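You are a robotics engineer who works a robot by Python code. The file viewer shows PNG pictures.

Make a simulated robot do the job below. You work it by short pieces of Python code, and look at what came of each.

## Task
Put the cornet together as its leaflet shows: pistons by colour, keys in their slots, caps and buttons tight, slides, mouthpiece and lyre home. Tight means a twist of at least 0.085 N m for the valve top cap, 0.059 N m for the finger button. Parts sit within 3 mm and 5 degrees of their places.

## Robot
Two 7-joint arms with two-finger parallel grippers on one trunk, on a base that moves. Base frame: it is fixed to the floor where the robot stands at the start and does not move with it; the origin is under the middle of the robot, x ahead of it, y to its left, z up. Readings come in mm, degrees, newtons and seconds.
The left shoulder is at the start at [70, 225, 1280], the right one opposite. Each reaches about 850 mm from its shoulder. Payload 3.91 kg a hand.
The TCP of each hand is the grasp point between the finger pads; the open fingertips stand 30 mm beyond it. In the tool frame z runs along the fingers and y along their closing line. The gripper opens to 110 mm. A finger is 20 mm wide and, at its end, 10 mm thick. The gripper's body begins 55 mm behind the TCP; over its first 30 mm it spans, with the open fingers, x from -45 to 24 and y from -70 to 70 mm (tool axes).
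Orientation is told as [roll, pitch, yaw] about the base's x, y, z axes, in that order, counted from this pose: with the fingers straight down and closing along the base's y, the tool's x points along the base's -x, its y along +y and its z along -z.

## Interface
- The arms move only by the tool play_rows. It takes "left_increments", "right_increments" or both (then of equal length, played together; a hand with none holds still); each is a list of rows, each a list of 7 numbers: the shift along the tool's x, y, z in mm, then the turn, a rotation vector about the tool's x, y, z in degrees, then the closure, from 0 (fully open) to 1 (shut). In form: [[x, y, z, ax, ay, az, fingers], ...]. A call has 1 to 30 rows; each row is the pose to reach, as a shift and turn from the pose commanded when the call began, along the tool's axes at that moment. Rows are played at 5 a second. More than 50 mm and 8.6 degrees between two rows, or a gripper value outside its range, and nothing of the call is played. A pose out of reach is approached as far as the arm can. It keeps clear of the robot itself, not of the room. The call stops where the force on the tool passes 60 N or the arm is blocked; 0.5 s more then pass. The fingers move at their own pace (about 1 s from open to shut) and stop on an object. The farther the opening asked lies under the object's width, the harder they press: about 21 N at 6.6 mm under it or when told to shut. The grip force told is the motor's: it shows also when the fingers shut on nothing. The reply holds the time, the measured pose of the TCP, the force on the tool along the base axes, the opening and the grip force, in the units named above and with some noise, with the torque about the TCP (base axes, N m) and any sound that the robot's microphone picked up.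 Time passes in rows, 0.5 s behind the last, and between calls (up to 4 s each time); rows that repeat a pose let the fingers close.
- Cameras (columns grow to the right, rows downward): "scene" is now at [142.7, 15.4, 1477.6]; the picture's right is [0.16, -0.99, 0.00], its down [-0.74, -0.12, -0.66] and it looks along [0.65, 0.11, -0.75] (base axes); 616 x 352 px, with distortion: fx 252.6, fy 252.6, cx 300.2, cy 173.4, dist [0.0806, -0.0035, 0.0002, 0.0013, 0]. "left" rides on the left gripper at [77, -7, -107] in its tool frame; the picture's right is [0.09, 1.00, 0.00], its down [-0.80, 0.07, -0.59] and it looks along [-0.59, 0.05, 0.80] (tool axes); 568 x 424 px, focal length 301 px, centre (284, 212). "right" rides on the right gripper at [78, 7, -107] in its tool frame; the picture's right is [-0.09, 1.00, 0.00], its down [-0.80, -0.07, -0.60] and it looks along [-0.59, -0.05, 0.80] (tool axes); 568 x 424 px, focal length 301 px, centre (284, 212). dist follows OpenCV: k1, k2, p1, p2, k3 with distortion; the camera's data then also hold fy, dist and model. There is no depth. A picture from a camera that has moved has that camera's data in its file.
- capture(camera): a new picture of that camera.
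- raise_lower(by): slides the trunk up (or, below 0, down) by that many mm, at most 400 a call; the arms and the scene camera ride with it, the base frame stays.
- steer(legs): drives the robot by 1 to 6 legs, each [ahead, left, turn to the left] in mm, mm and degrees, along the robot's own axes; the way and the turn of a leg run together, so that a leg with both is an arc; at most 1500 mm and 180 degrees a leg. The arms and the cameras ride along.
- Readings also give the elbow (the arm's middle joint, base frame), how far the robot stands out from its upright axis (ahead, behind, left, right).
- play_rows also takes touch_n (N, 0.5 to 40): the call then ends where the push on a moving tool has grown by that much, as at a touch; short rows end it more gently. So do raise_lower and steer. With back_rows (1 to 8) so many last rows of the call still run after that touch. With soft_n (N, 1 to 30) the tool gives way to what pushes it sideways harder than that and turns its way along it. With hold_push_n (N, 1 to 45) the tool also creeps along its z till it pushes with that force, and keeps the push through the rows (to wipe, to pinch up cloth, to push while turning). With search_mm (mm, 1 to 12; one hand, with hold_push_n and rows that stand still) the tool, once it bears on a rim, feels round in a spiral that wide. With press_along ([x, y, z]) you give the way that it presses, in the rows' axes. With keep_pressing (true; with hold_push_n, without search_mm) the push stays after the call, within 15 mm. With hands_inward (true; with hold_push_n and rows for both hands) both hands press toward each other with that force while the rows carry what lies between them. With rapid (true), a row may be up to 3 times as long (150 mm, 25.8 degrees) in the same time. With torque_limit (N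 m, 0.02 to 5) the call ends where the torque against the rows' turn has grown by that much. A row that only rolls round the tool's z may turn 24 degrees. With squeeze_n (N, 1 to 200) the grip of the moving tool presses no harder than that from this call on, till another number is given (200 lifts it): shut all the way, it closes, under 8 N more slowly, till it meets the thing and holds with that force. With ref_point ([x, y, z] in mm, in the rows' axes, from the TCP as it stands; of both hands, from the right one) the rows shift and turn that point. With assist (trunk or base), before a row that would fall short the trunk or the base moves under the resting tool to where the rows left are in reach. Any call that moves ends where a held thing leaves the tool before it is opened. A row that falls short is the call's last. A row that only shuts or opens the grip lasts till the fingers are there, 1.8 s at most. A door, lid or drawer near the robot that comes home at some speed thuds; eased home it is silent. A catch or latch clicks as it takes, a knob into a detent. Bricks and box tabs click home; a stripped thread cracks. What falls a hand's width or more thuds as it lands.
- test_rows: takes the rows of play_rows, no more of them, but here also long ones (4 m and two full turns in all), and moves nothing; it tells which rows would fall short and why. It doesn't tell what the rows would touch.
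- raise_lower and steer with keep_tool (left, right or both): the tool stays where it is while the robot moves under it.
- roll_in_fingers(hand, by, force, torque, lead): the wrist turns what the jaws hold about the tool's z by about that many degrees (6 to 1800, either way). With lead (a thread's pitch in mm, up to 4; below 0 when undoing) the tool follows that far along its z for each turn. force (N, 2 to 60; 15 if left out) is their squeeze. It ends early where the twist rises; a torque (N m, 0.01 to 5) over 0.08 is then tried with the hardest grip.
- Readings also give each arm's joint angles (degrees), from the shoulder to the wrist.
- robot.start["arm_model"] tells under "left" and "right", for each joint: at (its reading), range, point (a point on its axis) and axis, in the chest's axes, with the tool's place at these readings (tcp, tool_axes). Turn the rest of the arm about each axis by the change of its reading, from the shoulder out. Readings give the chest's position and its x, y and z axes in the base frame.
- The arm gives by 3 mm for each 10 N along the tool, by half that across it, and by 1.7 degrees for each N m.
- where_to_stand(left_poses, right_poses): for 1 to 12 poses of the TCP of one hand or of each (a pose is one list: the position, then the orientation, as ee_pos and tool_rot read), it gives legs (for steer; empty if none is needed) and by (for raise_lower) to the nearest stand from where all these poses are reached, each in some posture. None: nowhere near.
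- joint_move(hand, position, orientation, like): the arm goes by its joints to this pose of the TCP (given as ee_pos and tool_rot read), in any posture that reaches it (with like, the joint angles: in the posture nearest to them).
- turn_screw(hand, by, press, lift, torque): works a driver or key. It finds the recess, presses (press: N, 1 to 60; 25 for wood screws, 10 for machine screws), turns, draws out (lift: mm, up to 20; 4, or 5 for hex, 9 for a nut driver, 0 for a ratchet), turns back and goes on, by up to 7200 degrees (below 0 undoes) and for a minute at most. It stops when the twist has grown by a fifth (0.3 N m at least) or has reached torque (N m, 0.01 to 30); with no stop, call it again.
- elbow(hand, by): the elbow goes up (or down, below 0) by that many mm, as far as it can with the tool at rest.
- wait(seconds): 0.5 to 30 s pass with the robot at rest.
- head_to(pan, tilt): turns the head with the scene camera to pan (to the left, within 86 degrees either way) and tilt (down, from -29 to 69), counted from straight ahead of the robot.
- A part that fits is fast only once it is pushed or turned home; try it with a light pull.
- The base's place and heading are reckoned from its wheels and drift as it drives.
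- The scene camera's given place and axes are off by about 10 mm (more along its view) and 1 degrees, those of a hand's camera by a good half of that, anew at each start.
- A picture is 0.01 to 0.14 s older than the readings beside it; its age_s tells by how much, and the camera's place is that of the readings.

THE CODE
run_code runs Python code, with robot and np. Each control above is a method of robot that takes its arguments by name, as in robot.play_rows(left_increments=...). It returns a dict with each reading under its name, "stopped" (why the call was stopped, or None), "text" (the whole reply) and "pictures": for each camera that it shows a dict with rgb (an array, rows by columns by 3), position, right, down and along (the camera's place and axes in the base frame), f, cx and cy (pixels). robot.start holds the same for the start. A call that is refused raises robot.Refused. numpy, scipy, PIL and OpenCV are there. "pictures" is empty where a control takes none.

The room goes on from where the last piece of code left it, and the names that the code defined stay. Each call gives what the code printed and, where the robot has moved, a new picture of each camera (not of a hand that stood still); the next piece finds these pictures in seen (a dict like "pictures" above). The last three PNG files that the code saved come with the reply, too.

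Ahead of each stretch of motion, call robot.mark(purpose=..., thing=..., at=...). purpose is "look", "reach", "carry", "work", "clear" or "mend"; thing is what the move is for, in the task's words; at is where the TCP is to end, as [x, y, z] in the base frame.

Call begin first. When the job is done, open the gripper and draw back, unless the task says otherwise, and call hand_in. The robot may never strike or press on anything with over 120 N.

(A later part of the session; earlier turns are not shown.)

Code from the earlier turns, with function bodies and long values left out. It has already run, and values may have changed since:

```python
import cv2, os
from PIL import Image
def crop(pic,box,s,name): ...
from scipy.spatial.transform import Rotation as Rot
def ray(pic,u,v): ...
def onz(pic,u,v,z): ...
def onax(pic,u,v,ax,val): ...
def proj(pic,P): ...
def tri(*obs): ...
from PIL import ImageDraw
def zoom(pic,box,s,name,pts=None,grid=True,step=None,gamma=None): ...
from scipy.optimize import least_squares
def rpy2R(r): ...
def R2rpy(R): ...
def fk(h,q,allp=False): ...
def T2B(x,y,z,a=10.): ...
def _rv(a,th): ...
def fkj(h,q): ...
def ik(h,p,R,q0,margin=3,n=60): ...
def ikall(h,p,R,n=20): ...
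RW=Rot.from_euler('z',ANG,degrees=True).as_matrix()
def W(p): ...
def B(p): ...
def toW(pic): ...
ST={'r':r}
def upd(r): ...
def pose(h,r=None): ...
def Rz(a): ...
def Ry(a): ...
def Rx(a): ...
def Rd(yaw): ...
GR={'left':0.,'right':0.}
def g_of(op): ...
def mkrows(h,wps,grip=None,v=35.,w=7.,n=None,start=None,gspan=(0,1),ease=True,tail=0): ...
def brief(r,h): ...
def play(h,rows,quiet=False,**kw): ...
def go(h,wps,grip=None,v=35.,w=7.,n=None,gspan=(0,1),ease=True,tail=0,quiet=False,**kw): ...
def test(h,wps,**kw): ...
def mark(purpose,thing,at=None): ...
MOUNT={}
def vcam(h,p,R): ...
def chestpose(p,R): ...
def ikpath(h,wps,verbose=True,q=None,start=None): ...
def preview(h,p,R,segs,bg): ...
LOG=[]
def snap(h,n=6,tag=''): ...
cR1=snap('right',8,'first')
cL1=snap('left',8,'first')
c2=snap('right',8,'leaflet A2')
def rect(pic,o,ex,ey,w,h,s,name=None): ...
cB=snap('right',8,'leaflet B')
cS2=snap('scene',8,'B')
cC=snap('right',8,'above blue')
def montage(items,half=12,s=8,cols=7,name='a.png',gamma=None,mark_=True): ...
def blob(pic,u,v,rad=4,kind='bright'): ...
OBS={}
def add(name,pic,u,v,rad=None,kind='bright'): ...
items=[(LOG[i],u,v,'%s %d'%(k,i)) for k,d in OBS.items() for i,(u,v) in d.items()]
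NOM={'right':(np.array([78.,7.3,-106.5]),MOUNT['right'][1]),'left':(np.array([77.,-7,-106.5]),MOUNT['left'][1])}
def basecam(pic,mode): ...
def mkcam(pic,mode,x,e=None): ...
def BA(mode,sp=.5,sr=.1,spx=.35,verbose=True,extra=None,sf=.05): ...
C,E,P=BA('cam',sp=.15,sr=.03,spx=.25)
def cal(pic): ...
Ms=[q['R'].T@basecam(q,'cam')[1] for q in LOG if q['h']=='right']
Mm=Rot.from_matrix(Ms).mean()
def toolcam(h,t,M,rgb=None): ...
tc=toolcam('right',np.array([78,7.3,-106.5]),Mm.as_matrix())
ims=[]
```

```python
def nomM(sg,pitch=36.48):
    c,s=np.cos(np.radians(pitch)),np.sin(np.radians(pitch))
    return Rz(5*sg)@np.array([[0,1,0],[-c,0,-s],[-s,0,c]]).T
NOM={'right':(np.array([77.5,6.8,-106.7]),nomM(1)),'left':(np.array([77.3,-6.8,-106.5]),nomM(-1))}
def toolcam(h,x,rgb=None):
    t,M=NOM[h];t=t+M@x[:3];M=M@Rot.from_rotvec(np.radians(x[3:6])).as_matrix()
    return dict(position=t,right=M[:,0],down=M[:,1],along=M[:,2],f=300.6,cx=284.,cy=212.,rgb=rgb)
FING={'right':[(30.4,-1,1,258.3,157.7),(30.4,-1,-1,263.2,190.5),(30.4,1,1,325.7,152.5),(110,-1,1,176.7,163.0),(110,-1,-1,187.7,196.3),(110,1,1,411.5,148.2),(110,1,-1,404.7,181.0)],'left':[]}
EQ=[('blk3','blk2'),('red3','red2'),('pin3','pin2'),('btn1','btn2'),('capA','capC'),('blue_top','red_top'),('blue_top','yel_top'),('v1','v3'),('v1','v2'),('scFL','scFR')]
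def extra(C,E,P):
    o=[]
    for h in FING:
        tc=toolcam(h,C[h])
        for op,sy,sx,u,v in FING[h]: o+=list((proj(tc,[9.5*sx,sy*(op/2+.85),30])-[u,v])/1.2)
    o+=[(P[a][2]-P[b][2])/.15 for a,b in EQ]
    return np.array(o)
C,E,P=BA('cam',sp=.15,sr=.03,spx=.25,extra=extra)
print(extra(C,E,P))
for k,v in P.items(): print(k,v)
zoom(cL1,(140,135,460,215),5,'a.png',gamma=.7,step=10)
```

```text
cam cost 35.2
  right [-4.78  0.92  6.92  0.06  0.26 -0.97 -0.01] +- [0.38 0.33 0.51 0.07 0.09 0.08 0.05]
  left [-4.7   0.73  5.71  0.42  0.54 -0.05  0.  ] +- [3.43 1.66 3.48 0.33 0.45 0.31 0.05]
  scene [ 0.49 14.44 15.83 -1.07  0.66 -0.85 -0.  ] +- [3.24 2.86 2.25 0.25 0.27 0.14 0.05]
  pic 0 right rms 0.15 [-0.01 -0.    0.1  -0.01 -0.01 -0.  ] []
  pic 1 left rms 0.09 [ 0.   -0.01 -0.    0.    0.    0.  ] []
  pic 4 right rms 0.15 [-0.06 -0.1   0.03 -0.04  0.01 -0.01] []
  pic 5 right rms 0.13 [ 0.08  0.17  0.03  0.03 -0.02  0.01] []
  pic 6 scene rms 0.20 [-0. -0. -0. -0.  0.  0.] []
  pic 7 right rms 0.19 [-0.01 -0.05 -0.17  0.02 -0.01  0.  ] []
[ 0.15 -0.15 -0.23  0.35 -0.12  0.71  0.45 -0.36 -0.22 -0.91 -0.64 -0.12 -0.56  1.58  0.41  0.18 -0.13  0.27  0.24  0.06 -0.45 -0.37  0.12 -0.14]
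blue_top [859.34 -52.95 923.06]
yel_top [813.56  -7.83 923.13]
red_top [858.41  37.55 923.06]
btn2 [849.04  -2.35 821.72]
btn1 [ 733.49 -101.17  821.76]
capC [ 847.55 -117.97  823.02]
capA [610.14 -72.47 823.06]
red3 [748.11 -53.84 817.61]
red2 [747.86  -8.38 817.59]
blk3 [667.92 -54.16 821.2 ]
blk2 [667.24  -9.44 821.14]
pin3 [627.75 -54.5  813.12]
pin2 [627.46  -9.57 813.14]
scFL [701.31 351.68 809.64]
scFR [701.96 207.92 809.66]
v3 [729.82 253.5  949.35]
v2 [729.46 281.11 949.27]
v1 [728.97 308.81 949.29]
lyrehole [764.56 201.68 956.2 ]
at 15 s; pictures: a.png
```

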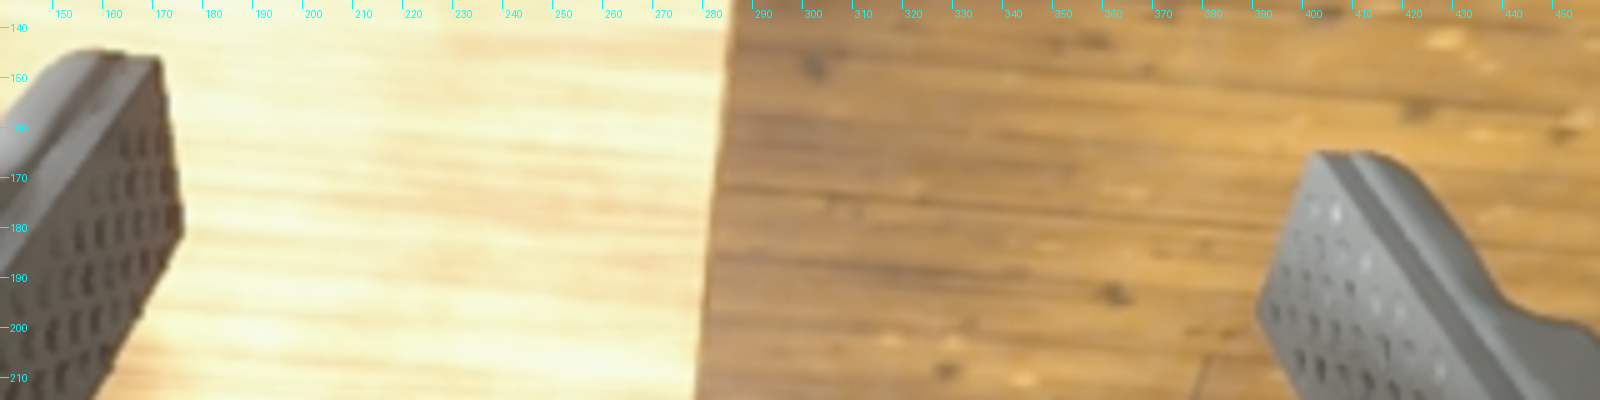

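```python
FING['left']=[(109.8,-1,1,171.5,146),(109.8,-1,-1,176.5,181),(109.8,1,1,402.5,164.8),(109.8,1,-1,390.7,197.5)]
C,E,P=BA('cam',sp=.15,sr=.03,spx=.25,extra=extra)
for k in ('blue_top','yel_top','red_top','v1','v2','v3','lyrehole','scFL','scFR'): print(k,P[k])
def cal(pic): return mkcam(pic,'cam',C[pic['h']],E.get(pic['i']))
def tpose_of(pic):
    t,M=basecam(pic,'cam');t0,M0=NOM[pic['h']];R=M@M0.T;return t-R@t0,R
for q in LOG:
    if q['h']!='scene':
        p_,R_=tpose_of(q);print(q['i'],q['h'],p_,R2rpy(R_),'minus reading',p_-q['tcp'])
def circ(c,r,n=24,ax=(0,0,1)):
    ax=np.array(ax,float);ax/=np.linalg.norm(ax);a=np.cross(ax,[1,0,0] if abs(ax[0])<.9 else [0,1,0]);a/=np.linalg.norm(a);b=np.cross(ax,a)
    t=np.arange(n)*2*np.pi/n;return np.array(c)+r*(np.outer(np.cos(t),a)+np.outer(np.sin(t),b))
def view(pic,center,half,s,pts=None,gamma=None,name=None):
    c=cal(pic);u,v=proj(c,center)
    return zoom(c,(u-half,v-half,u+half,v+half),s,name,pts=None if pts is None else proj(c,pts),gamma=gamma)
def sheet(ims,name,cols=None):
    ims=[np.array(i) for i in ims];cols=cols or len(ims)
    h=max(i.shape[0] for i in ims);w=max(i.shape[1] for i in ims)
    ims=[np.pad(i,((0,h-i.shape[0]),(0,w-i.shape[1]),(0,0))) for i in ims]
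    while len(ims)%cols: ims.append(np.zeros_like(ims[0]))
    Image.fromarray(np.vstack([np.hstack(ims[i:i+cols]) for i in range(0,len(ims),cols)])).save(name)
print('bar',tri((cal(cR1),188.2,238.5),(cal(c2),65.7,233.5),(cal(cB),138.5,86.5),(cal(cC),295,120.3)))
print('cup',tri((cal(cR1),197.7,215),(cal(c2),41.7,216),(cal(cB),116,77.8),(cal(cC),293,97.5)))
b=P['blue_top']
pts=np.vstack([circ(b,2,12),circ(b-[0,0,34],8),circ(b-[0,0,90],13.5)])
sheet([view(q,b-[0,0,45],45,8,pts,gamma=.8) for q in (cR1,c2,cB,cC)],'a.png',2)
```

```text
cam cost 35.6
  right [-4.8   0.97  6.89  0.07  0.27 -0.95 -0.01] +- [0.38 0.32 0.49 0.07 0.09 0.08 0.05]
  left [-3.11  1.85  5.97  0.48  0.49 -0.01  0.  ] +- [0.85 0.52 0.78 0.17 0.26 0.13 0.05]
  scene [-0.06 14.16 15.59 -1.08  0.69 -0.84 -0.  ] +- [3.08 2.83 2.22 0.25 0.26 0.14 0.05]
  pic 0 right rms 0.15 [ 0.   -0.    0.1  -0.01 -0.01 -0.  ] []
  pic 1 left rms 0.09 [-0.01 -0.   -0.01  0.    0.    0.  ] []
  pic 4 right rms 0.15 [-0.06 -0.11  0.03 -0.04  0.01 -0.01] []
  pic 5 right rms 0.13 [ 0.07  0.16  0.03  0.02 -0.02  0.01] []
  pic 6 scene rms 0.20 [-0.  0. -0. -0.  0.  0.] []
  pic 7 right rms 0.19 [-0.01 -0.04 -0.17  0.02 -0.01  0.  ] []
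blue_top [859.37 -52.96 923.02]
yel_top [813.58  -7.82 923.09]
red_top [858.45  37.56 923.02]
v1 [729.74 309.83 948.17]
v2 [730.21 281.99 948.15]
v3 [730.55 254.24 948.22]
lyrehole [765.42 202.14 955.1 ]
scFL [701.89 352.88 808.  ]
scFR [702.43 208.45 808.03]
0 right [ 662.51  102.2  1102.78] [-0.15  0.17 -0.08] minus reading [ 1.14  0.95 -1.02]
1 left [ 730.97  430.9  1180.56] [-0.16  0.09 -0.01] minus reading [ 0.41  0.13 -0.74]
3 right [ 863.62   52.47 1133.73] [ 54.88  -0.28 -74.56] minus reading [ 0.46  2.59 -1.27]
4 right [ 863.97   52.82 1133.91] [ 54.86  -0.28 -74.56] minus reading [ 0.45  2.6  -1.19]
5 right [ 845.5   -71.66 1084.93] [ 42.26   0.02 -90.26] minus reading [ 0.36 -0.23  0.33]
7 right [ 856.81  -47.89 1005.58] [ -0.09  -0.12 -90.34] minus reading [ 1.78 -0.12  0.98]
bar (array([859.45, -53.03, 886.7 ]), [0.57, 0.52, 0.26, 0.11])
cup (array([858.72, -52.34, 832.58]), [0.71, 0.1, 0.2, 0.58])
at 15 s; pictures: a.png
```

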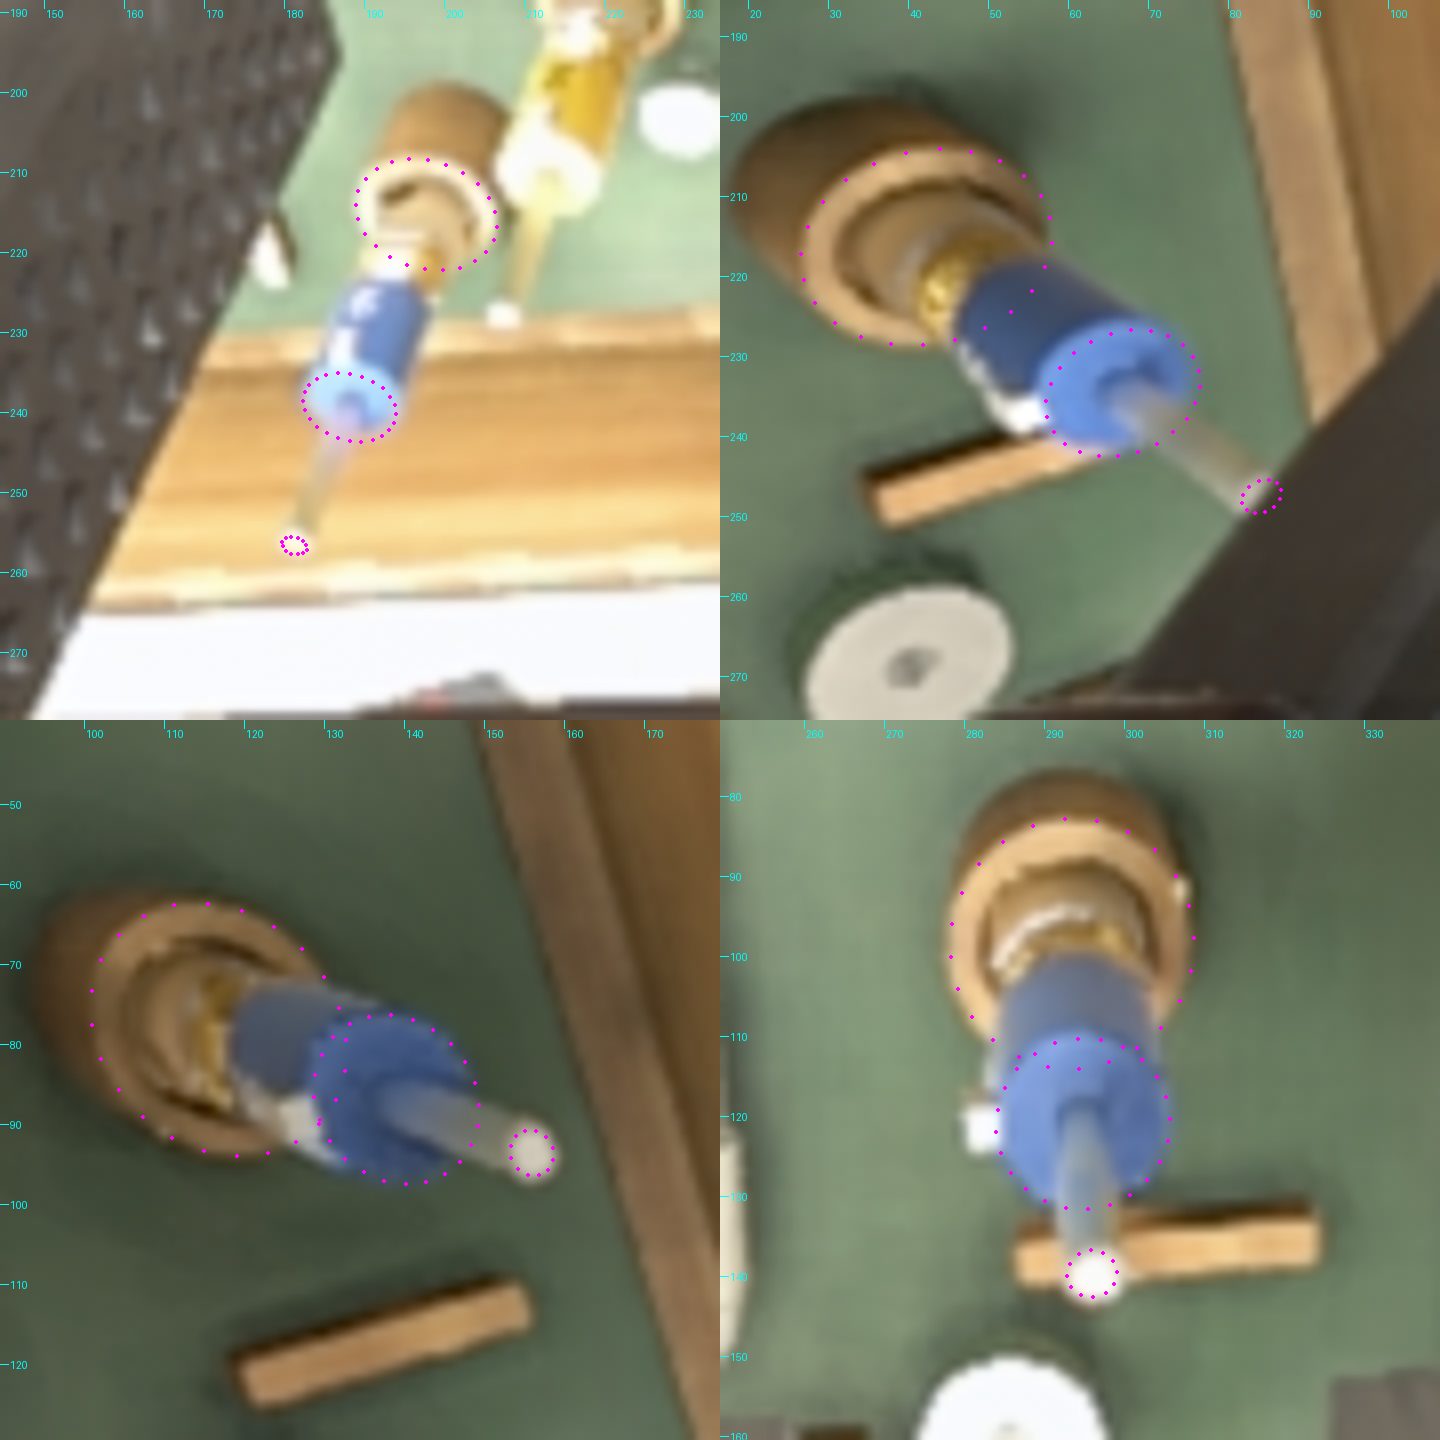

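```python
kb,e=tri((cal(cC),281.9,121.6),(cal(cB),126.3,89.7),(cal(c2),54.3,237.3));print(kb,e,kb-P['blue_top'],np.degrees(np.arctan2(*(kb-P['blue_top'])[1::-1])))
for nm,q,u,v in (('yel_top',cB,27.3,33.3),('yel_top',cC,208,58.5),('red_top',c2,28.7,140)):
    k=onz(cal(q),u,v,kb[2]);d=k-P[nm];print(nm,d,np.hypot(*d[:2]),np.degrees(np.arctan2(d[1],d[0])))
def keypts(b,ang,z=-38.5):
    return np.array([b+Rz(ang)@[r_,w_,z] for r_ in (8,11) for w_ in (-1.7,1.7)])
y=P['yel_top'];rr=P['red_top']
ims=[view(q,y-[0,0,38],25,12,np.vstack([circ(y,2.2,8),circ(y-[0,0,34.5],8.2)]),gamma=1.5) for q in (cR1,cB,cC)]+[view(q,rr-[0,0,38],25,12,np.vstack([circ(rr,2.2,8),circ(rr-[0,0,34.5],8.2)])) for q in (cR1,c2)]
sheet(ims,'a.png',3)
pts=np.vstack([circ(P[k],r_) for k in ('v1','v2','v3') for r_ in (9,11.3)])
sheet([view(q,P['v2'],55,7,pts,gamma=1.5) for q in (cR1,cL1)],'b.png')
```

```text
[849.74 -53.19 886.46] [0.27, 0.1, 0.2] [ -9.63  -0.23 -36.56] -178.62689078953687
yel_top [ -9.37  -0.5  -36.63] 9.385308886174583 -176.9297468867792
yel_top [ -9.33   0.46 -36.63] 9.339792290723443 177.16484516215314
red_top [ -9.42  -0.26 -36.56] 9.418901284041414 -178.44251043178872
at 15 s; pictures: a.png, b.png
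```

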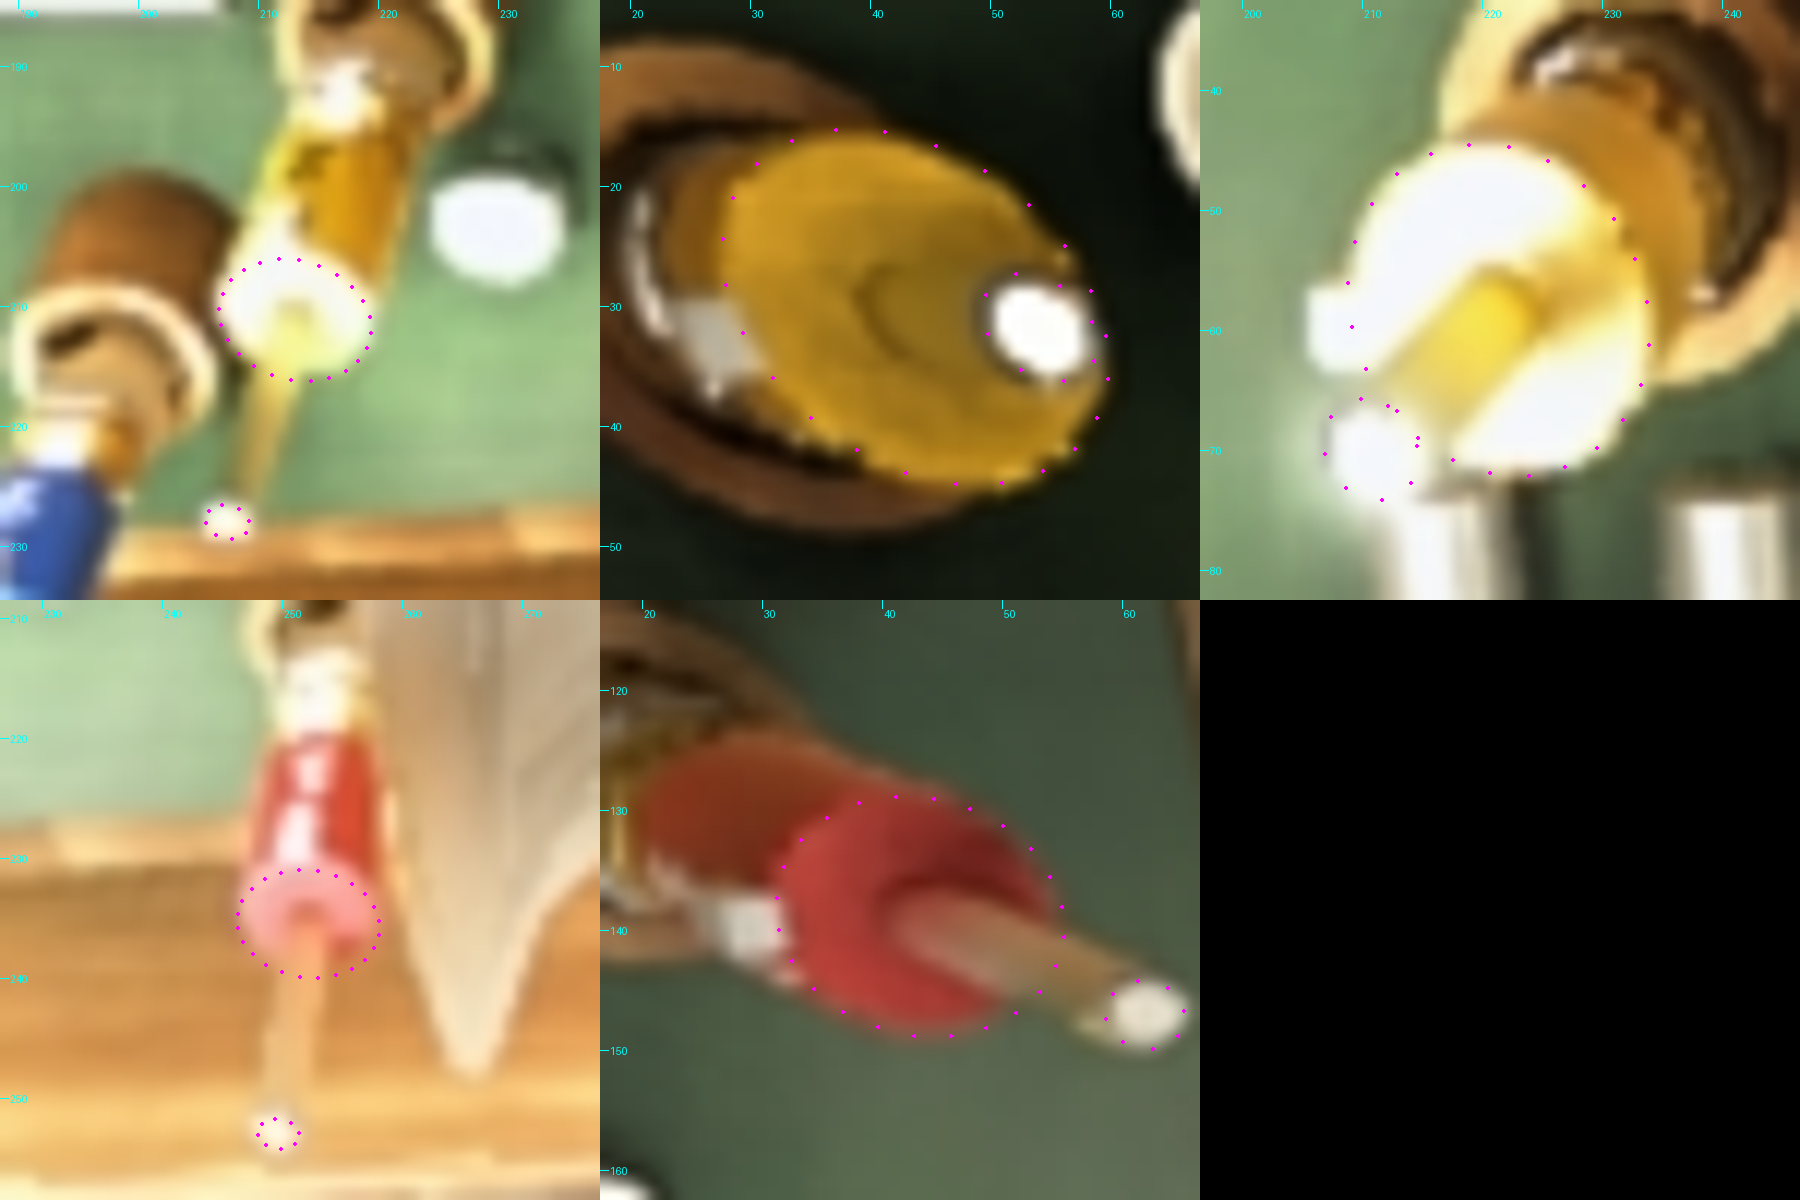

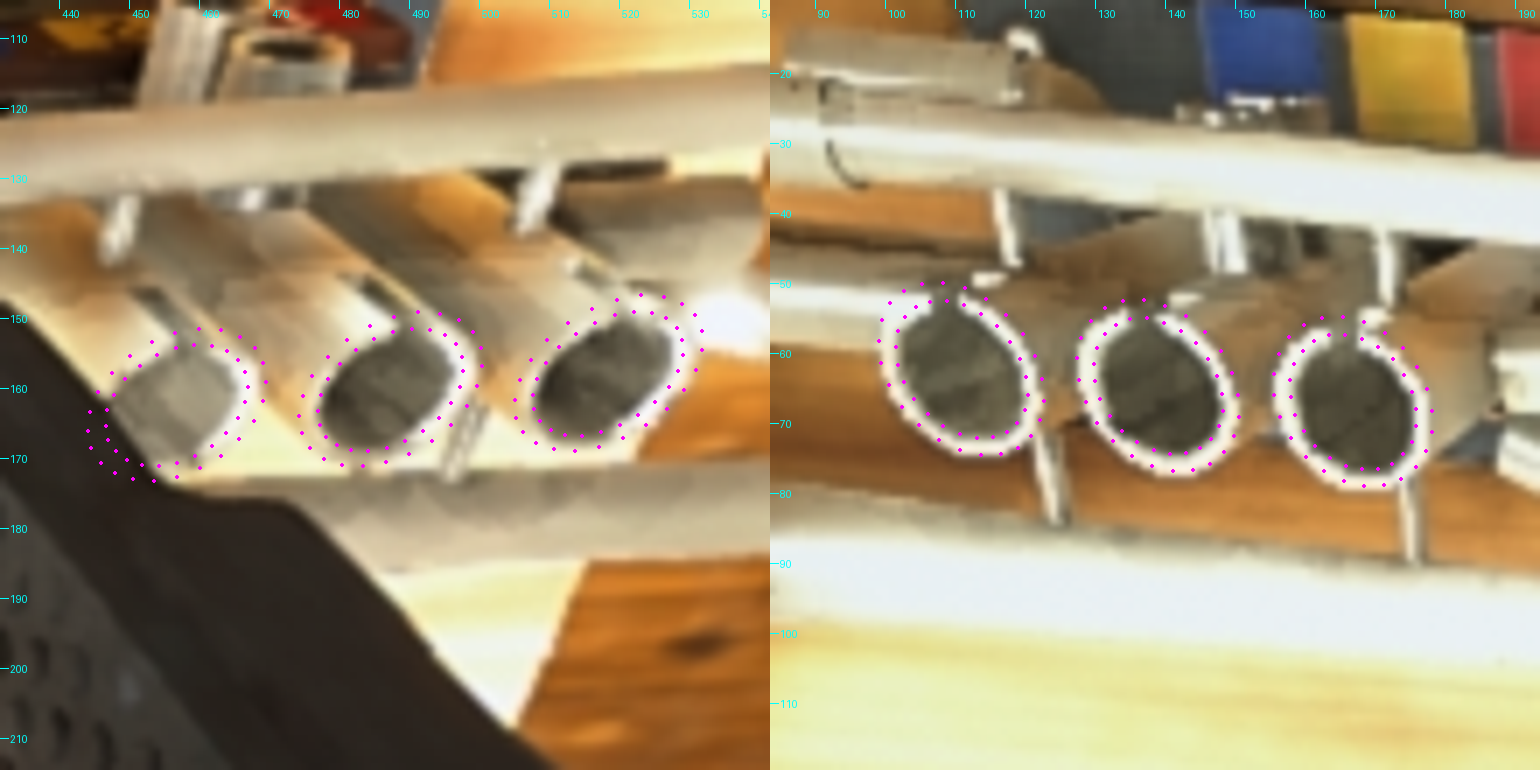

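```python
def rpose(h,r=None):
    r=r or ST['r']; return W(r[h+'_ee_pos']), RW.T@rpy2R(r[h+'_tool_rot'])
def pose(h,r=None):
    q=toW(robot.capture(camera=h)['pictures'][h]);q['h']=h;return tpose_of(q)
def snap(h,n=6,tag=''):
    cs=[robot.capture(camera=h)['pictures'][h] for i in range(n)]
    q=toW(cs[-1]);q['rgb']=np.clip(np.mean([c['rgb'].astype(float) for c in cs],0)+.5,0,255).astype(np.uint8)
    q['h']=h;q['tag']=tag
    if h!='scene':
        q['tcp'],q['R']=rpose(h);q['open']=ST['r'][h+'_opening'];q['p'],q['Rt']=tpose_of(q)
    LOG.append(q);q['i']=len(LOG)-1
    return q
def brief(r,h):
    p,R=pose(h);pr,_=rpose(h,r)
    print('%s t=%.1f p=%s (read %s) rpy=%s F=%s T=%s open=%.1f gf=%.1f q=%s'%(h,r['time'],p.round(1),pr.round(1),R2rpy(R).round(1),W(r[h+'_ft_force']).round(1),W(r[h+'_ft_torque']).round(3).tolist(),r[h+'_opening'],r[h+'_gripper_force'],np.round(r[h+'_joint angles']).astype(int)))
    known=('time','left_','right_','trunk travel','robot x','stands out','chest ','head pan','right joints allow','left joints allow')
    extra=[l for l in r['text'].split('\n') if l.strip() and not l.startswith(known)]
    if extra: print('   ',' | '.join(extra))
    if r.get('stopped'): print('   STOPPED:',r['stopped'])
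def withgrip(rows,g): return rows+[rows[-1][:6]+[g]]
H='right'
pg=P['blue_top']+[0,0,8]
mark('reach','blue piston',pg)
rows=mkrows(H,[(pg+[0,0,35],Rd(-90)),(pg,Rd(-90))],grip=g_of(18),v=18)
play(H,rows)
c=snap(H,4,'blue grasp');tc=toolcam(H,C[H])
print('stem in tool',c['Rt'].T@(P['blue_top']-c['p']))
view(c,P['blue_top']-[0,0,30],60,8,np.vstack([circ(P['blue_top'],2.2,8),circ(P['blue_top']-[0,0,34.5],8.2)]),name='a.png')
```

```text
right t=17.2 p=[858.2 -52.8 930.7] (read [856.7 -55.  929.6]) rpy=[  0.1   0.1 -89.9] F=[ 0.1 -0.5 -0.3] T=[-0.002, -0.01, -0.01] open=17.7 gf=0.1 q=[ 101   30 -126   77  -61   16 -132]
stem in tool [-0.16  1.16  7.68]
at 17 s; pictures: scene, right, a.png
```

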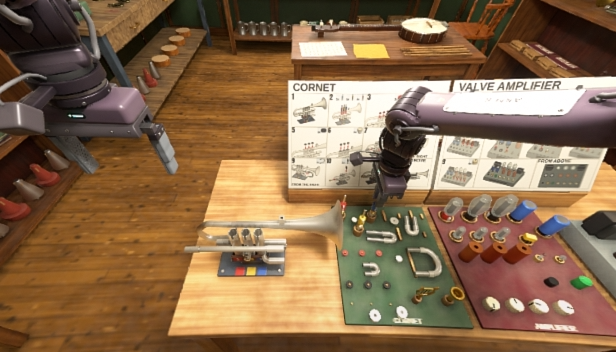

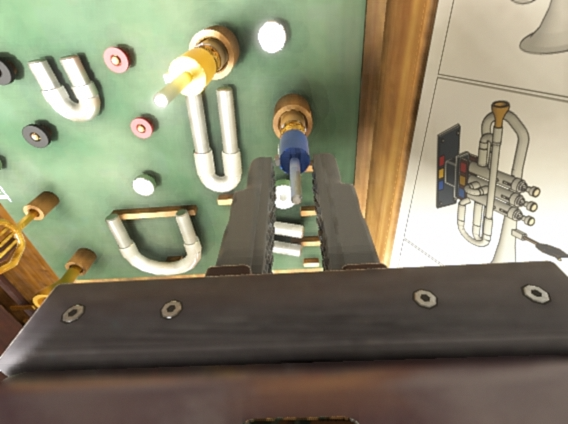

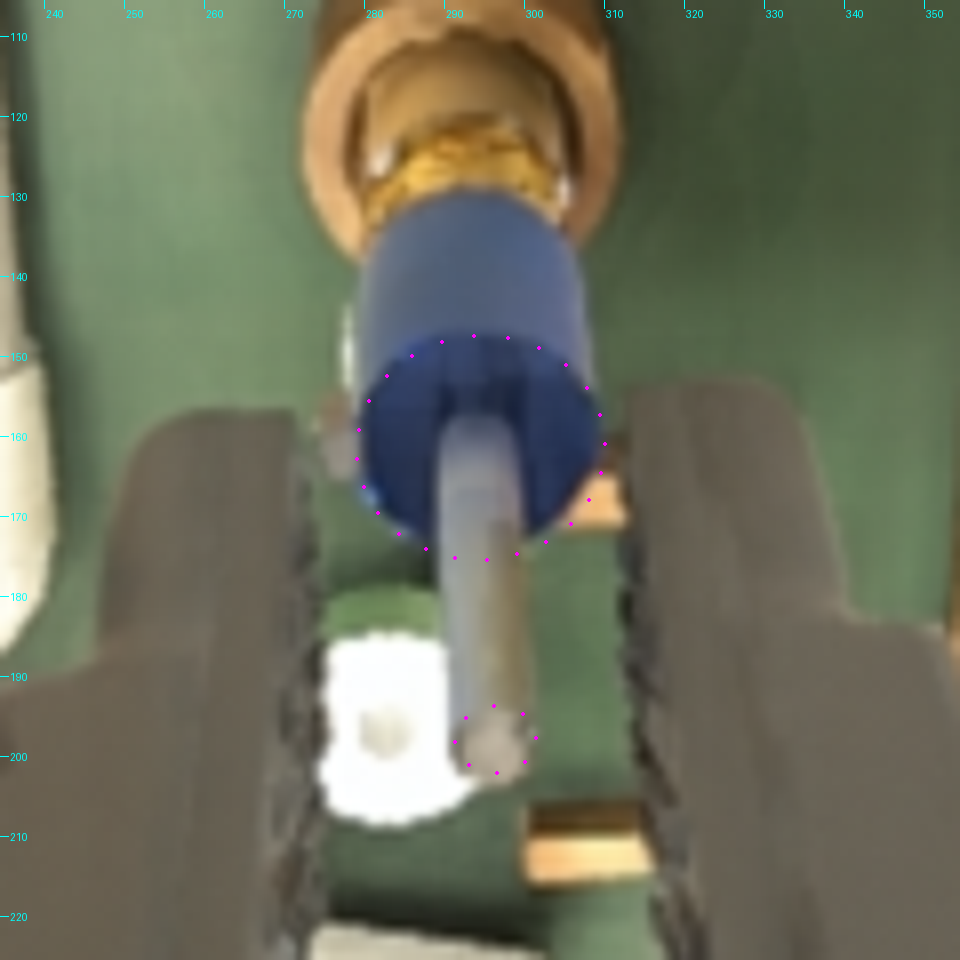

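```python
mark('reach','blue piston',pg)
rows=mkrows(H,[(pg,Rd(-90))],n=1);rows=withgrip(rows,1.0)
play(H,rows)
cg=snap(H,4,'blue held in cup')
v3=P['v3'];pa=v3+[0,0,124+14]
wps=[(pg+[0,0,40],Rd(-90)),(pg+[-5,0,120],Rd(-90)),([800,20,1140],Rd(-90)),([745,170,1140],Rd(-90)),(pa,Rd(-90))]
ikpath(H,wps);test(H,wps,v=30)
view(cg,P['blue_top']-[0,0,30],60,8,np.vstack([circ(P['blue_top'],2.2,8),circ(P['blue_top']-[0,0,34.5],8.2)]),name='a.png')
```

```text
right t=18.3 p=[857.9 -53.5 930.5] (read [858.5 -53.3 930.5]) rpy=[  0.    0.2 -89.9] F=[0.  0.7 0. ] T=[-0.018, 0.013, 0.01] open=3.9 gf=21.1 q=[ 101   29 -126   77  -62   16 -132]
[859. -53. 971.] [  0.   0. -90.] q [ 105.   29. -125.   77.  -65.   18. -132.] err 0.0 worst 0.1
[ 854.  -53. 1051.] [  0.   0. -90.] q [ 114.   31. -123.   81.  -73.   23. -133.] err 0.1 worst 0.1
[ 800   20 1140] [  0.   0. -90.] q [ 124.   28. -115.   93.  -81.   29. -120.] err 0.1 worst 0.1
[ 745  170 1140] [  0.   0. -90.] q [ 121.   10. -105.   93.  -80.   30.  -99.] err 0.0 worst 0.1
[ 731.  254. 1086.] [  0.   0. -90.] q [ 114.   -4. -106.   83.  -75.   26.  -92.] err 0.2 worst 0.2
22 rows
every row is in reach
at 18 s; pictures: scene, right, a.png
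```

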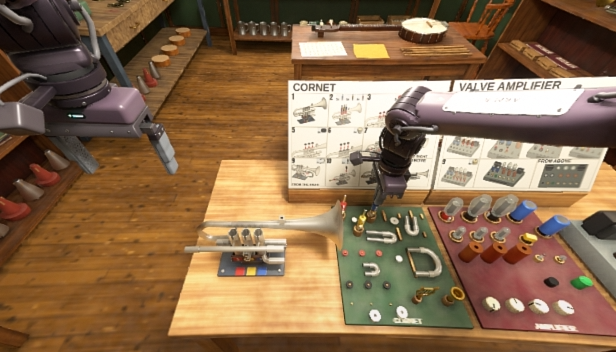

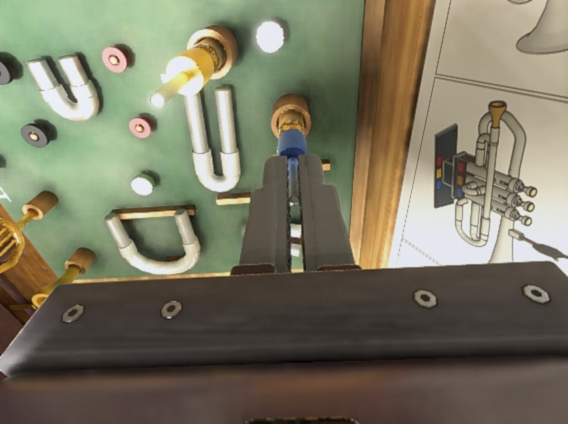

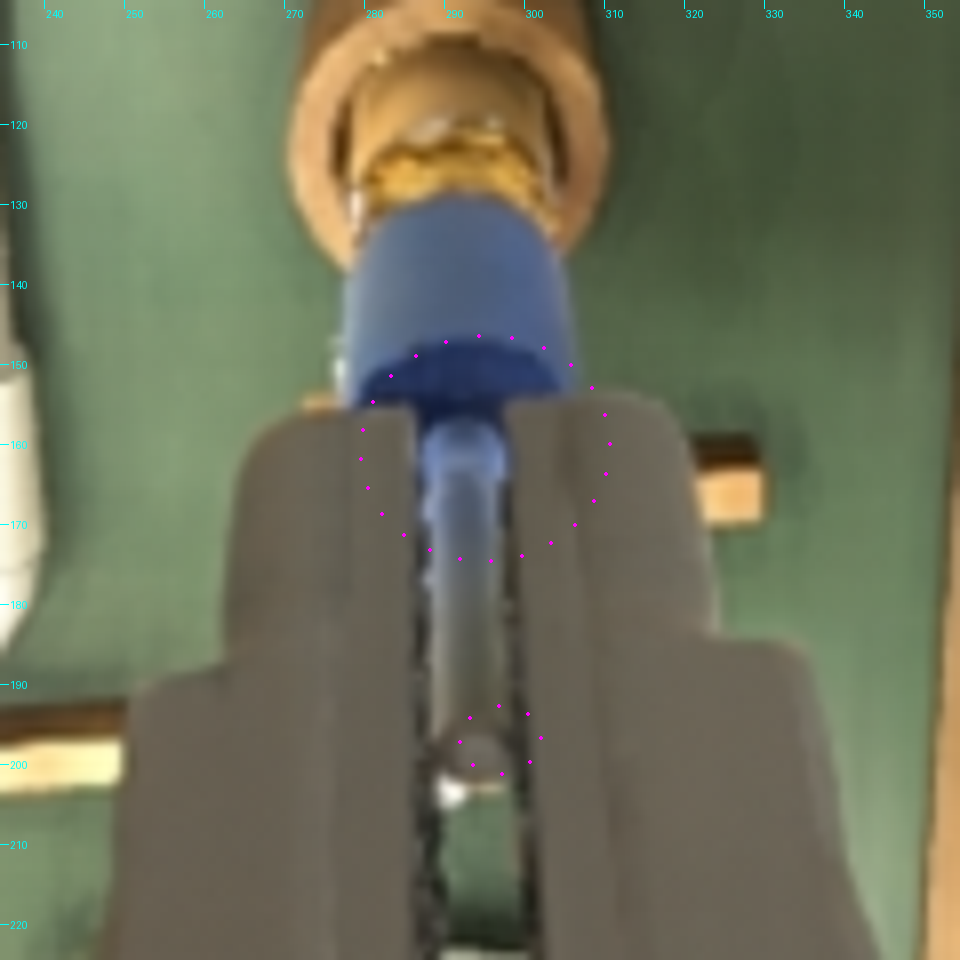

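```python
KIND={'btn1':(9.5,'bright'),'btn2':(9.5,'bright'),'red3':(8.5,'red'),'red2':(8.5,'red'),'blk3':(3.5,'bright'),'capC':(14,'bright')}
def autoadd(q,names):
    c=cal(q);out=[]
    for k in names:
        u,v=proj(c,P[k]);d=(P[k]-c['position'])@c['along'];rad,kind=KIND[k]
        rp=rad*300.6/d*np.hypot(1,np.hypot(u-284,v-212)/300.6*.8)
        add(k,q,u,v,rp,kind);out.append((q,*OBS[k][q['i']],k))
    return out
it=autoadd(c,['btn1','btn2','red3','red2','blk3'])+autoadd(cg,['btn1','btn2','red3','red2','blk3'])
add('blue_top',c,296.0,199.2);add('capC',c,282.6,196.8)
add('yel_top',c,160.5,100.5,6,'white');add('yel_top',cg,157,100,6,'white')
it+=[(q,*OBS['yel_top'][q['i']],'yt') for q in (c,cg)]
montage(it,half=20,s=5,cols=6)
for mode in ('cam','tcp'):
    C_,E_,P_=BA(mode,sp=1.,sr=.15,spx=.25,extra=extra)
    for i in E_:
        if LOG[i]['h']=='right':
            cc=mkcam(LOG[i],mode,C_['right'],E_[i]);tc=toolcam('right',C_['right'])
            Mw=np.array([cc['right'],cc['down'],cc['along']]).T;Mt=np.array([tc['right'],tc['down'],tc['along']]).T
            Rt=Mw@Mt.T;pt=cc['position']-Rt@tc['position'];pc,Rc=tpose_of(LOG[i])
            print(i,pt,'cam err',pc-pt,np.degrees(Rot.from_matrix(Rc@Rt.T).as_rotvec()),'read err',LOG[i]['tcp']-pt,np.degrees(Rot.from_matrix(LOG[i]['R']@Rt.T).as_rotvec()))
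```

```text
cam cost 36.4
  right [-4.73  0.4   7.17 -0.14  0.2  -0.73 -0.  ] +- [0.48 0.4  0.64 0.12 0.15 0.13 0.05]
  left [-2.41  1.46  5.91  0.3   0.25 -0.01  0.  ] +- [1.   0.72 0.78 0.26 0.31 0.2  0.05]
  scene [-0.68 13.33 16.79 -1.04  0.77 -0.59 -0.  ] +- [3.34 3.04 2.88 0.29 0.31 0.23 0.05]
  pic 0 right rms 0.14 [-0.31  0.35  0.77  0.06 -0.03  0.03] []
  pic 1 left rms 0.09 [ 0.37 -0.39 -0.02 -0.    0.   -0.01] []
  pic 4 right rms 0.04 [ 0.15 -0.44  0.33 -0.07  0.03 -0.01] []
  pic 5 right rms 0.04 [-0.23  0.51  0.38  0.04  0.01  0.02] []
  pic 6 scene rms 0.21 [-0.04  0.01 -0.12 -0.01  0.01 -0.  ] []
  pic 7 right rms 0.18 [-0.93 -1.   -0.43  0.37 -0.13  0.01] []
  pic 8 right rms 0.13 [-0.17  0.13 -0.59 -0.06  0.06  0.01] []
  pic 9 right rms 0.14 [ 1.26  0.78 -0.29 -0.14  0.04  0.01] []
0 [ 662.25  102.7  1103.59] cam err [ 0.26 -0.5  -0.81] [-0.06  0.03 -0.03] read err [-0.87 -1.44  0.21] [ 0.08 -0.05 -0.2 ]
4 [ 864.09   52.29 1134.25] cam err [-0.11  0.53 -0.35] [ 0.07 -0.03  0.01] read err [-0.57 -2.07  0.85] [0.04 0.02 0.02]
5 [ 845.27  -71.08 1085.24] cam err [ 0.23 -0.58 -0.31] [-0.04 -0.01 -0.02] read err [-0.13 -0.35 -0.64] [ 0.04 -0.05  0.19]
7 [ 856.13  -48.24 1004.67] cam err [0.68 0.35 0.91] [-0.37  0.13 -0.01] read err [-1.1   0.47 -0.07] [-0.15  0.25  0.08]
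8 [857.95 -52.81 930.2 ] cam err [ 0.25 -0.02  0.51] [ 0.06 -0.06 -0.01] read err [-1.23 -2.16 -0.6 ] [ 0.13 -0.06  0.07]
9 [859.13 -52.94 930.37] cam err [-1.2  -0.53  0.12] [ 0.14 -0.04 -0.01] read err [-0.59 -0.32  0.13] [ 0.18 -0.02  0.08]
tcp cost 36.4
  right [-4.6   0.56  7.14 -0.09  0.14 -0.69 -0.  ] +- [0.47 0.4  0.64 0.12 0.15 0.13 0.05]
  left [-2.17  1.65  5.89  0.38  0.17 -0.02  0.  ] +- [1.   0.72 0.78 0.26 0.31 0.2  0.05]
  scene [ 0.9  12.96 15.04 -1.11  0.68 -0.5  -0.  ] +- [3.34 3.04 2.86 0.29 0.31 0.22 0.05]
  pic 0 right rms 0.13 [-0.18  0.36  0.35  0.03  0.03  0.23] []
  pic 1 left rms 0.08 [ 0.33 -0.37  0.02 -0.    0.01 -0.01] []
  pic 4 right rms 0.05 [-0.07  0.86 -0.23  0.06  0.03  0.01] []
  pic 5 right rms 0.06 [-0.28 -0.47  0.36 -0.03  0.09 -0.09] []
  pic 6 scene rms 0.21 [-0.04 -0.01 -0.12 -0.01  0.02 -0.  ] []
  pic 7 right rms 0.18 [-0.09 -1.75  0.02  0.21 -0.23 -0.02] []
  pic 8 right rms 0.13 [ 0.48  1.49  0.15 -0.05  0.07 -0.  ] []
  pic 9 right rms 0.13 [-0.14 -0.19 -0.55 -0.11  0.03 -0.01] []
0 [ 661.15  101.96 1104.11] cam err [ 1.36  0.24 -1.33] [-0.18  0.04 -0.06] read err [ 0.22 -0.71 -0.31] [-0.03 -0.03 -0.23]
4 [ 863.43   51.16 1134.77] cam err [ 0.54  1.66 -0.87] [-0.02 -0.08 -0.02] read err [ 0.09 -0.94  0.33] [-0.06 -0.03 -0.01]
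5 [ 844.62  -72.06 1084.9 ] cam err [0.88 0.4  0.03] [-0.04 -0.05 -0.11] read err [ 0.52  0.63 -0.3 ] [ 0.03 -0.09  0.09]
7 [ 855.32  -49.14 1004.34] cam err [1.49 1.25 1.24] [-0.44  0.12 -0.08] read err [-0.29  1.37  0.26] [-0.21  0.23  0.02]
8 [857.09 -53.57 929.81] cam err [1.11 0.75 0.89] [-0.02 -0.06 -0.08] read err [-0.36 -1.4  -0.21] [ 0.05 -0.07  0.  ]
9 [858.34 -53.65 930.1 ] cam err [-0.41  0.18  0.39] [ 0.07 -0.05 -0.08] read err [0.21 0.39 0.4 ] [ 0.11 -0.03  0.01]
at 18 s; pictures: a.png
```

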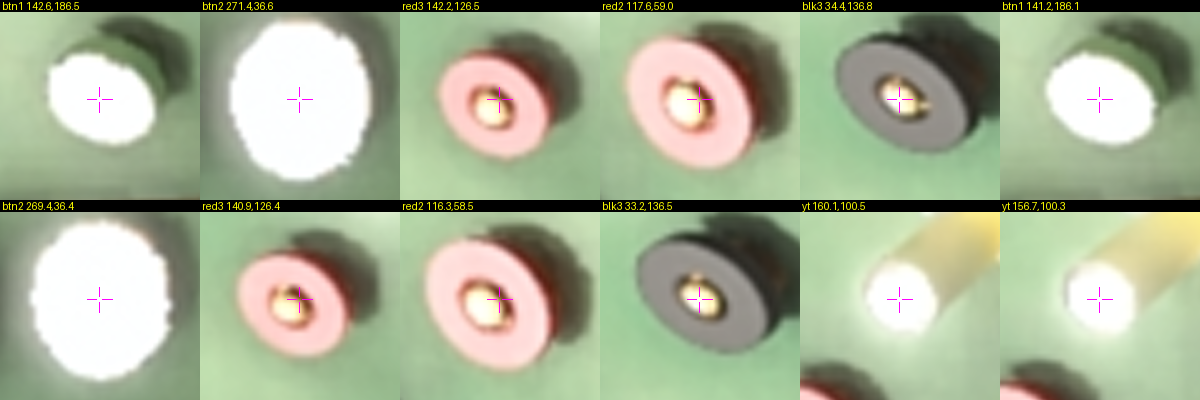

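```python
def avgpose(a,b,w=.5):
    return a[0]*(1-w)+b[0]*w, a[1]@Rot.from_rotvec(w*Rot.from_matrix(a[1].T@b[1]).as_rotvec()).as_matrix()
_basecam=basecam
def basecam(pic,mode):
    if mode=='avg' and pic['h']!='scene': return avgpose(_basecam(pic,'cam'),_basecam(pic,'tcp'))
    return _basecam(pic,mode)
C,E,P=BA('avg',sp=.55,sr=.08,spx=.25,extra=extra)
for k,v in P.items(): print(k,v)
TC={h:toolcam(h,C[h]) for h in ('left','right')}
def meas(h):
    q=toW(robot.capture(camera=h)['pictures'][h]);q['h']=h;return avgpose(tpose_of(q),rpose(h))
EST={h:meas(h) for h in ('left','right')}
EST['right']=(np.array([858.8,-53.3,930.3]),Rd(-90))
def pose(h,r=None): return EST[h]
def camat(h,p,R,rgb=None):
    t=TC[h];return dict(position=p+R@t['position'],right=R@t['right'],down=R@t['down'],along=R@t['along'],f=300.6,cx=284.,cy=212.,rgb=rgb)
def cal(pic):
    if pic['h']=='scene' or pic['i'] in E or 'est' not in pic: return mkcam(pic,'avg',C[pic['h']],E.get(pic['i']))
    return camat(pic['h'],*pic['est'],pic['rgb'])
_snap=snap
def snap(h,n=5,tag=''):
    q=_snap(h,n,tag)
    if h!='scene': q['est']=EST[h]
    return q
def play(h,rows,quiet=False,**kw):
    p0,R0=EST[h]
    r=upd(robot.play_rows(**{h+'_increments':rows},**kw)); GR[h]=rows[-1][6]
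    l=np.array(rows[-1]);pred=(p0+R0@l[:3],R0@Rot.from_rotvec(np.radians(l[3:6])).as_matrix())
    m=meas(h);err=np.linalg.norm(m[0]-pred[0]);ea=np.degrees(Rot.from_matrix(m[1].T@pred[1]).magnitude())
    if r.get('stopped') or err>3.5 or ea>1.5 or kw.get('hold_push_n') or kw.get('soft_n') or kw.get('ref_point'): EST[h]=m
    else:
        k=.25 if np.linalg.norm(l[:3])<60 else .55
        EST[h]=(pred[0]+k*(m[0]-pred[0]),avgpose(pred,m,.3)[1])
    ST['err']=m[0]-pred[0]
    if not quiet or r.get('stopped'): brief(r,h)
    return r
def brief(r,h):
    p,R=pose(h)
    print('%s t=%.1f p=%s (meas-pred %s) rpy=%s F=%s T=%s open=%.1f gf=%.1f q=%s'%(h,r['time'],p.round(1),np.round(ST.get('err',0),1),R2rpy(R).round(1),W(r[h+'_ft_force']).round(1),W(r[h+'_ft_torque']).round(3).tolist(),r[h+'_opening'],r[h+'_gripper_force'],np.round(r[h+'_joint angles']).astype(int)))
    known=('time','left_','right_','trunk travel','robot x','stands out','chest ','head pan','right joints allow','left joints allow')
    extra=[l for l in r['text'].split('\n') if l.strip() and not l.startswith(known)]
    if extra: print('   ',' | '.join(extra))
    if r.get('stopped'): print('   STOPPED:',r['stopped'])
print('stem top in tool',onz(TC['right'],293.7,199.4,7.3))
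v3=P['v3'];pa=v3+[0,0,124+18];pg=EST['right'][0]
wps=[(pg+[0,0,40],Rd(-90)),(pg+[-5,0,120],Rd(-90)),([800,20,1135],Rd(-90)),([745,170,1135],Rd(-90)),(pa,Rd(-90))]
mark('carry','blue piston',v3+[0,0,35])
go(H,wps,v=30)
c=snap(H,6,'blue over casing')
pts=np.vstack([circ(P[k],r_) for k in ('v1','v2','v3') for r_ in (9,11.3)]+[circ(EST[H][0]-[0,0,z_],8.3) for z_ in (42,123)])
view(c,v3+[0,0,30],65,9,pts,name='a.png')
```

```text
avg cost 42.4
  right [-4.69  0.45  7.14 -0.13  0.19 -0.76 -0.  ] +- [0.39 0.34 0.56 0.09 0.11 0.1  0.05]
  left [-2.36  1.4   5.92  0.27  0.23 -0.03  0.  ] +- [0.9  0.59 0.78 0.2  0.28 0.16 0.05]
  scene [ 0.14 13.19 16.51 -1.09  0.75 -0.6  -0.  ] +- [3.18 2.85 2.41 0.26 0.27 0.17 0.05]
  pic 0 right rms 0.14 [-0.05  0.23  0.34  0.01 -0.    0.1 ] []
  pic 1 left rms 0.10 [ 0.18 -0.15  0.02 -0.   -0.   -0.  ] []
  pic 4 right rms 0.05 [ 0.    0.05 -0.01  0.01  0.02  0.01] []
  pic 5 right rms 0.06 [-0.19 -0.01  0.15  0.    0.03 -0.01] []
  pic 6 scene rms 0.21 [-0.01 -0.   -0.04 -0.    0.   -0.  ] []
  pic 7 right rms 0.24 [-0.4  -0.96 -0.28  0.17 -0.15 -0.04] []
  pic 8 right rms 0.12 [ 0.04  0.62 -0.02 -0.04  0.05 -0.  ] []
  pic 9 right rms 0.15 [ 0.44  0.07 -0.16 -0.1   0.02 -0.  ] []
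blue_top [858.35 -52.72 924.51]
yel_top [813.14  -7.98 924.54]
red_top [857.99  37.11 924.51]
btn2 [848.68  -2.48 822.63]
btn1 [ 733.43 -100.49  822.61]
capC [ 846.82 -118.28  822.77]
capA [610.3  -71.78 822.76]
red3 [748.23 -53.34 817.52]
red2 [748.25  -8.22 817.49]
blk3 [668.05 -53.77 821.2 ]
blk2 [667.62  -9.08 821.12]
pin3 [627.91 -53.93 812.64]
pin2 [627.79  -9.11 812.66]
scFL [702.86 352.08 811.06]
scFR [702.94 208.25 811.08]
v3 [730.77 253.81 950.  ]
v2 [730.52 281.52 949.93]
v1 [730.14 309.32 949.95]
lyrehole [765.39 201.68 956.97]
stem top in tool [-0.53 -0.13  7.3 ]
right t=23.7 p=[ 730.3  253.  1092.8] (meas-pred [-0.9 -1.5  1.4]) rpy=[  0.   0. -90.] F=[-0.2 -0.7 -0.3] T=[-0.043, -0.013, -0.02] open=3.9 gf=21.5 q=[ 122   -4 -112   88  -67   33  -88]
at 24 s; pictures: scene, right, a.png
```

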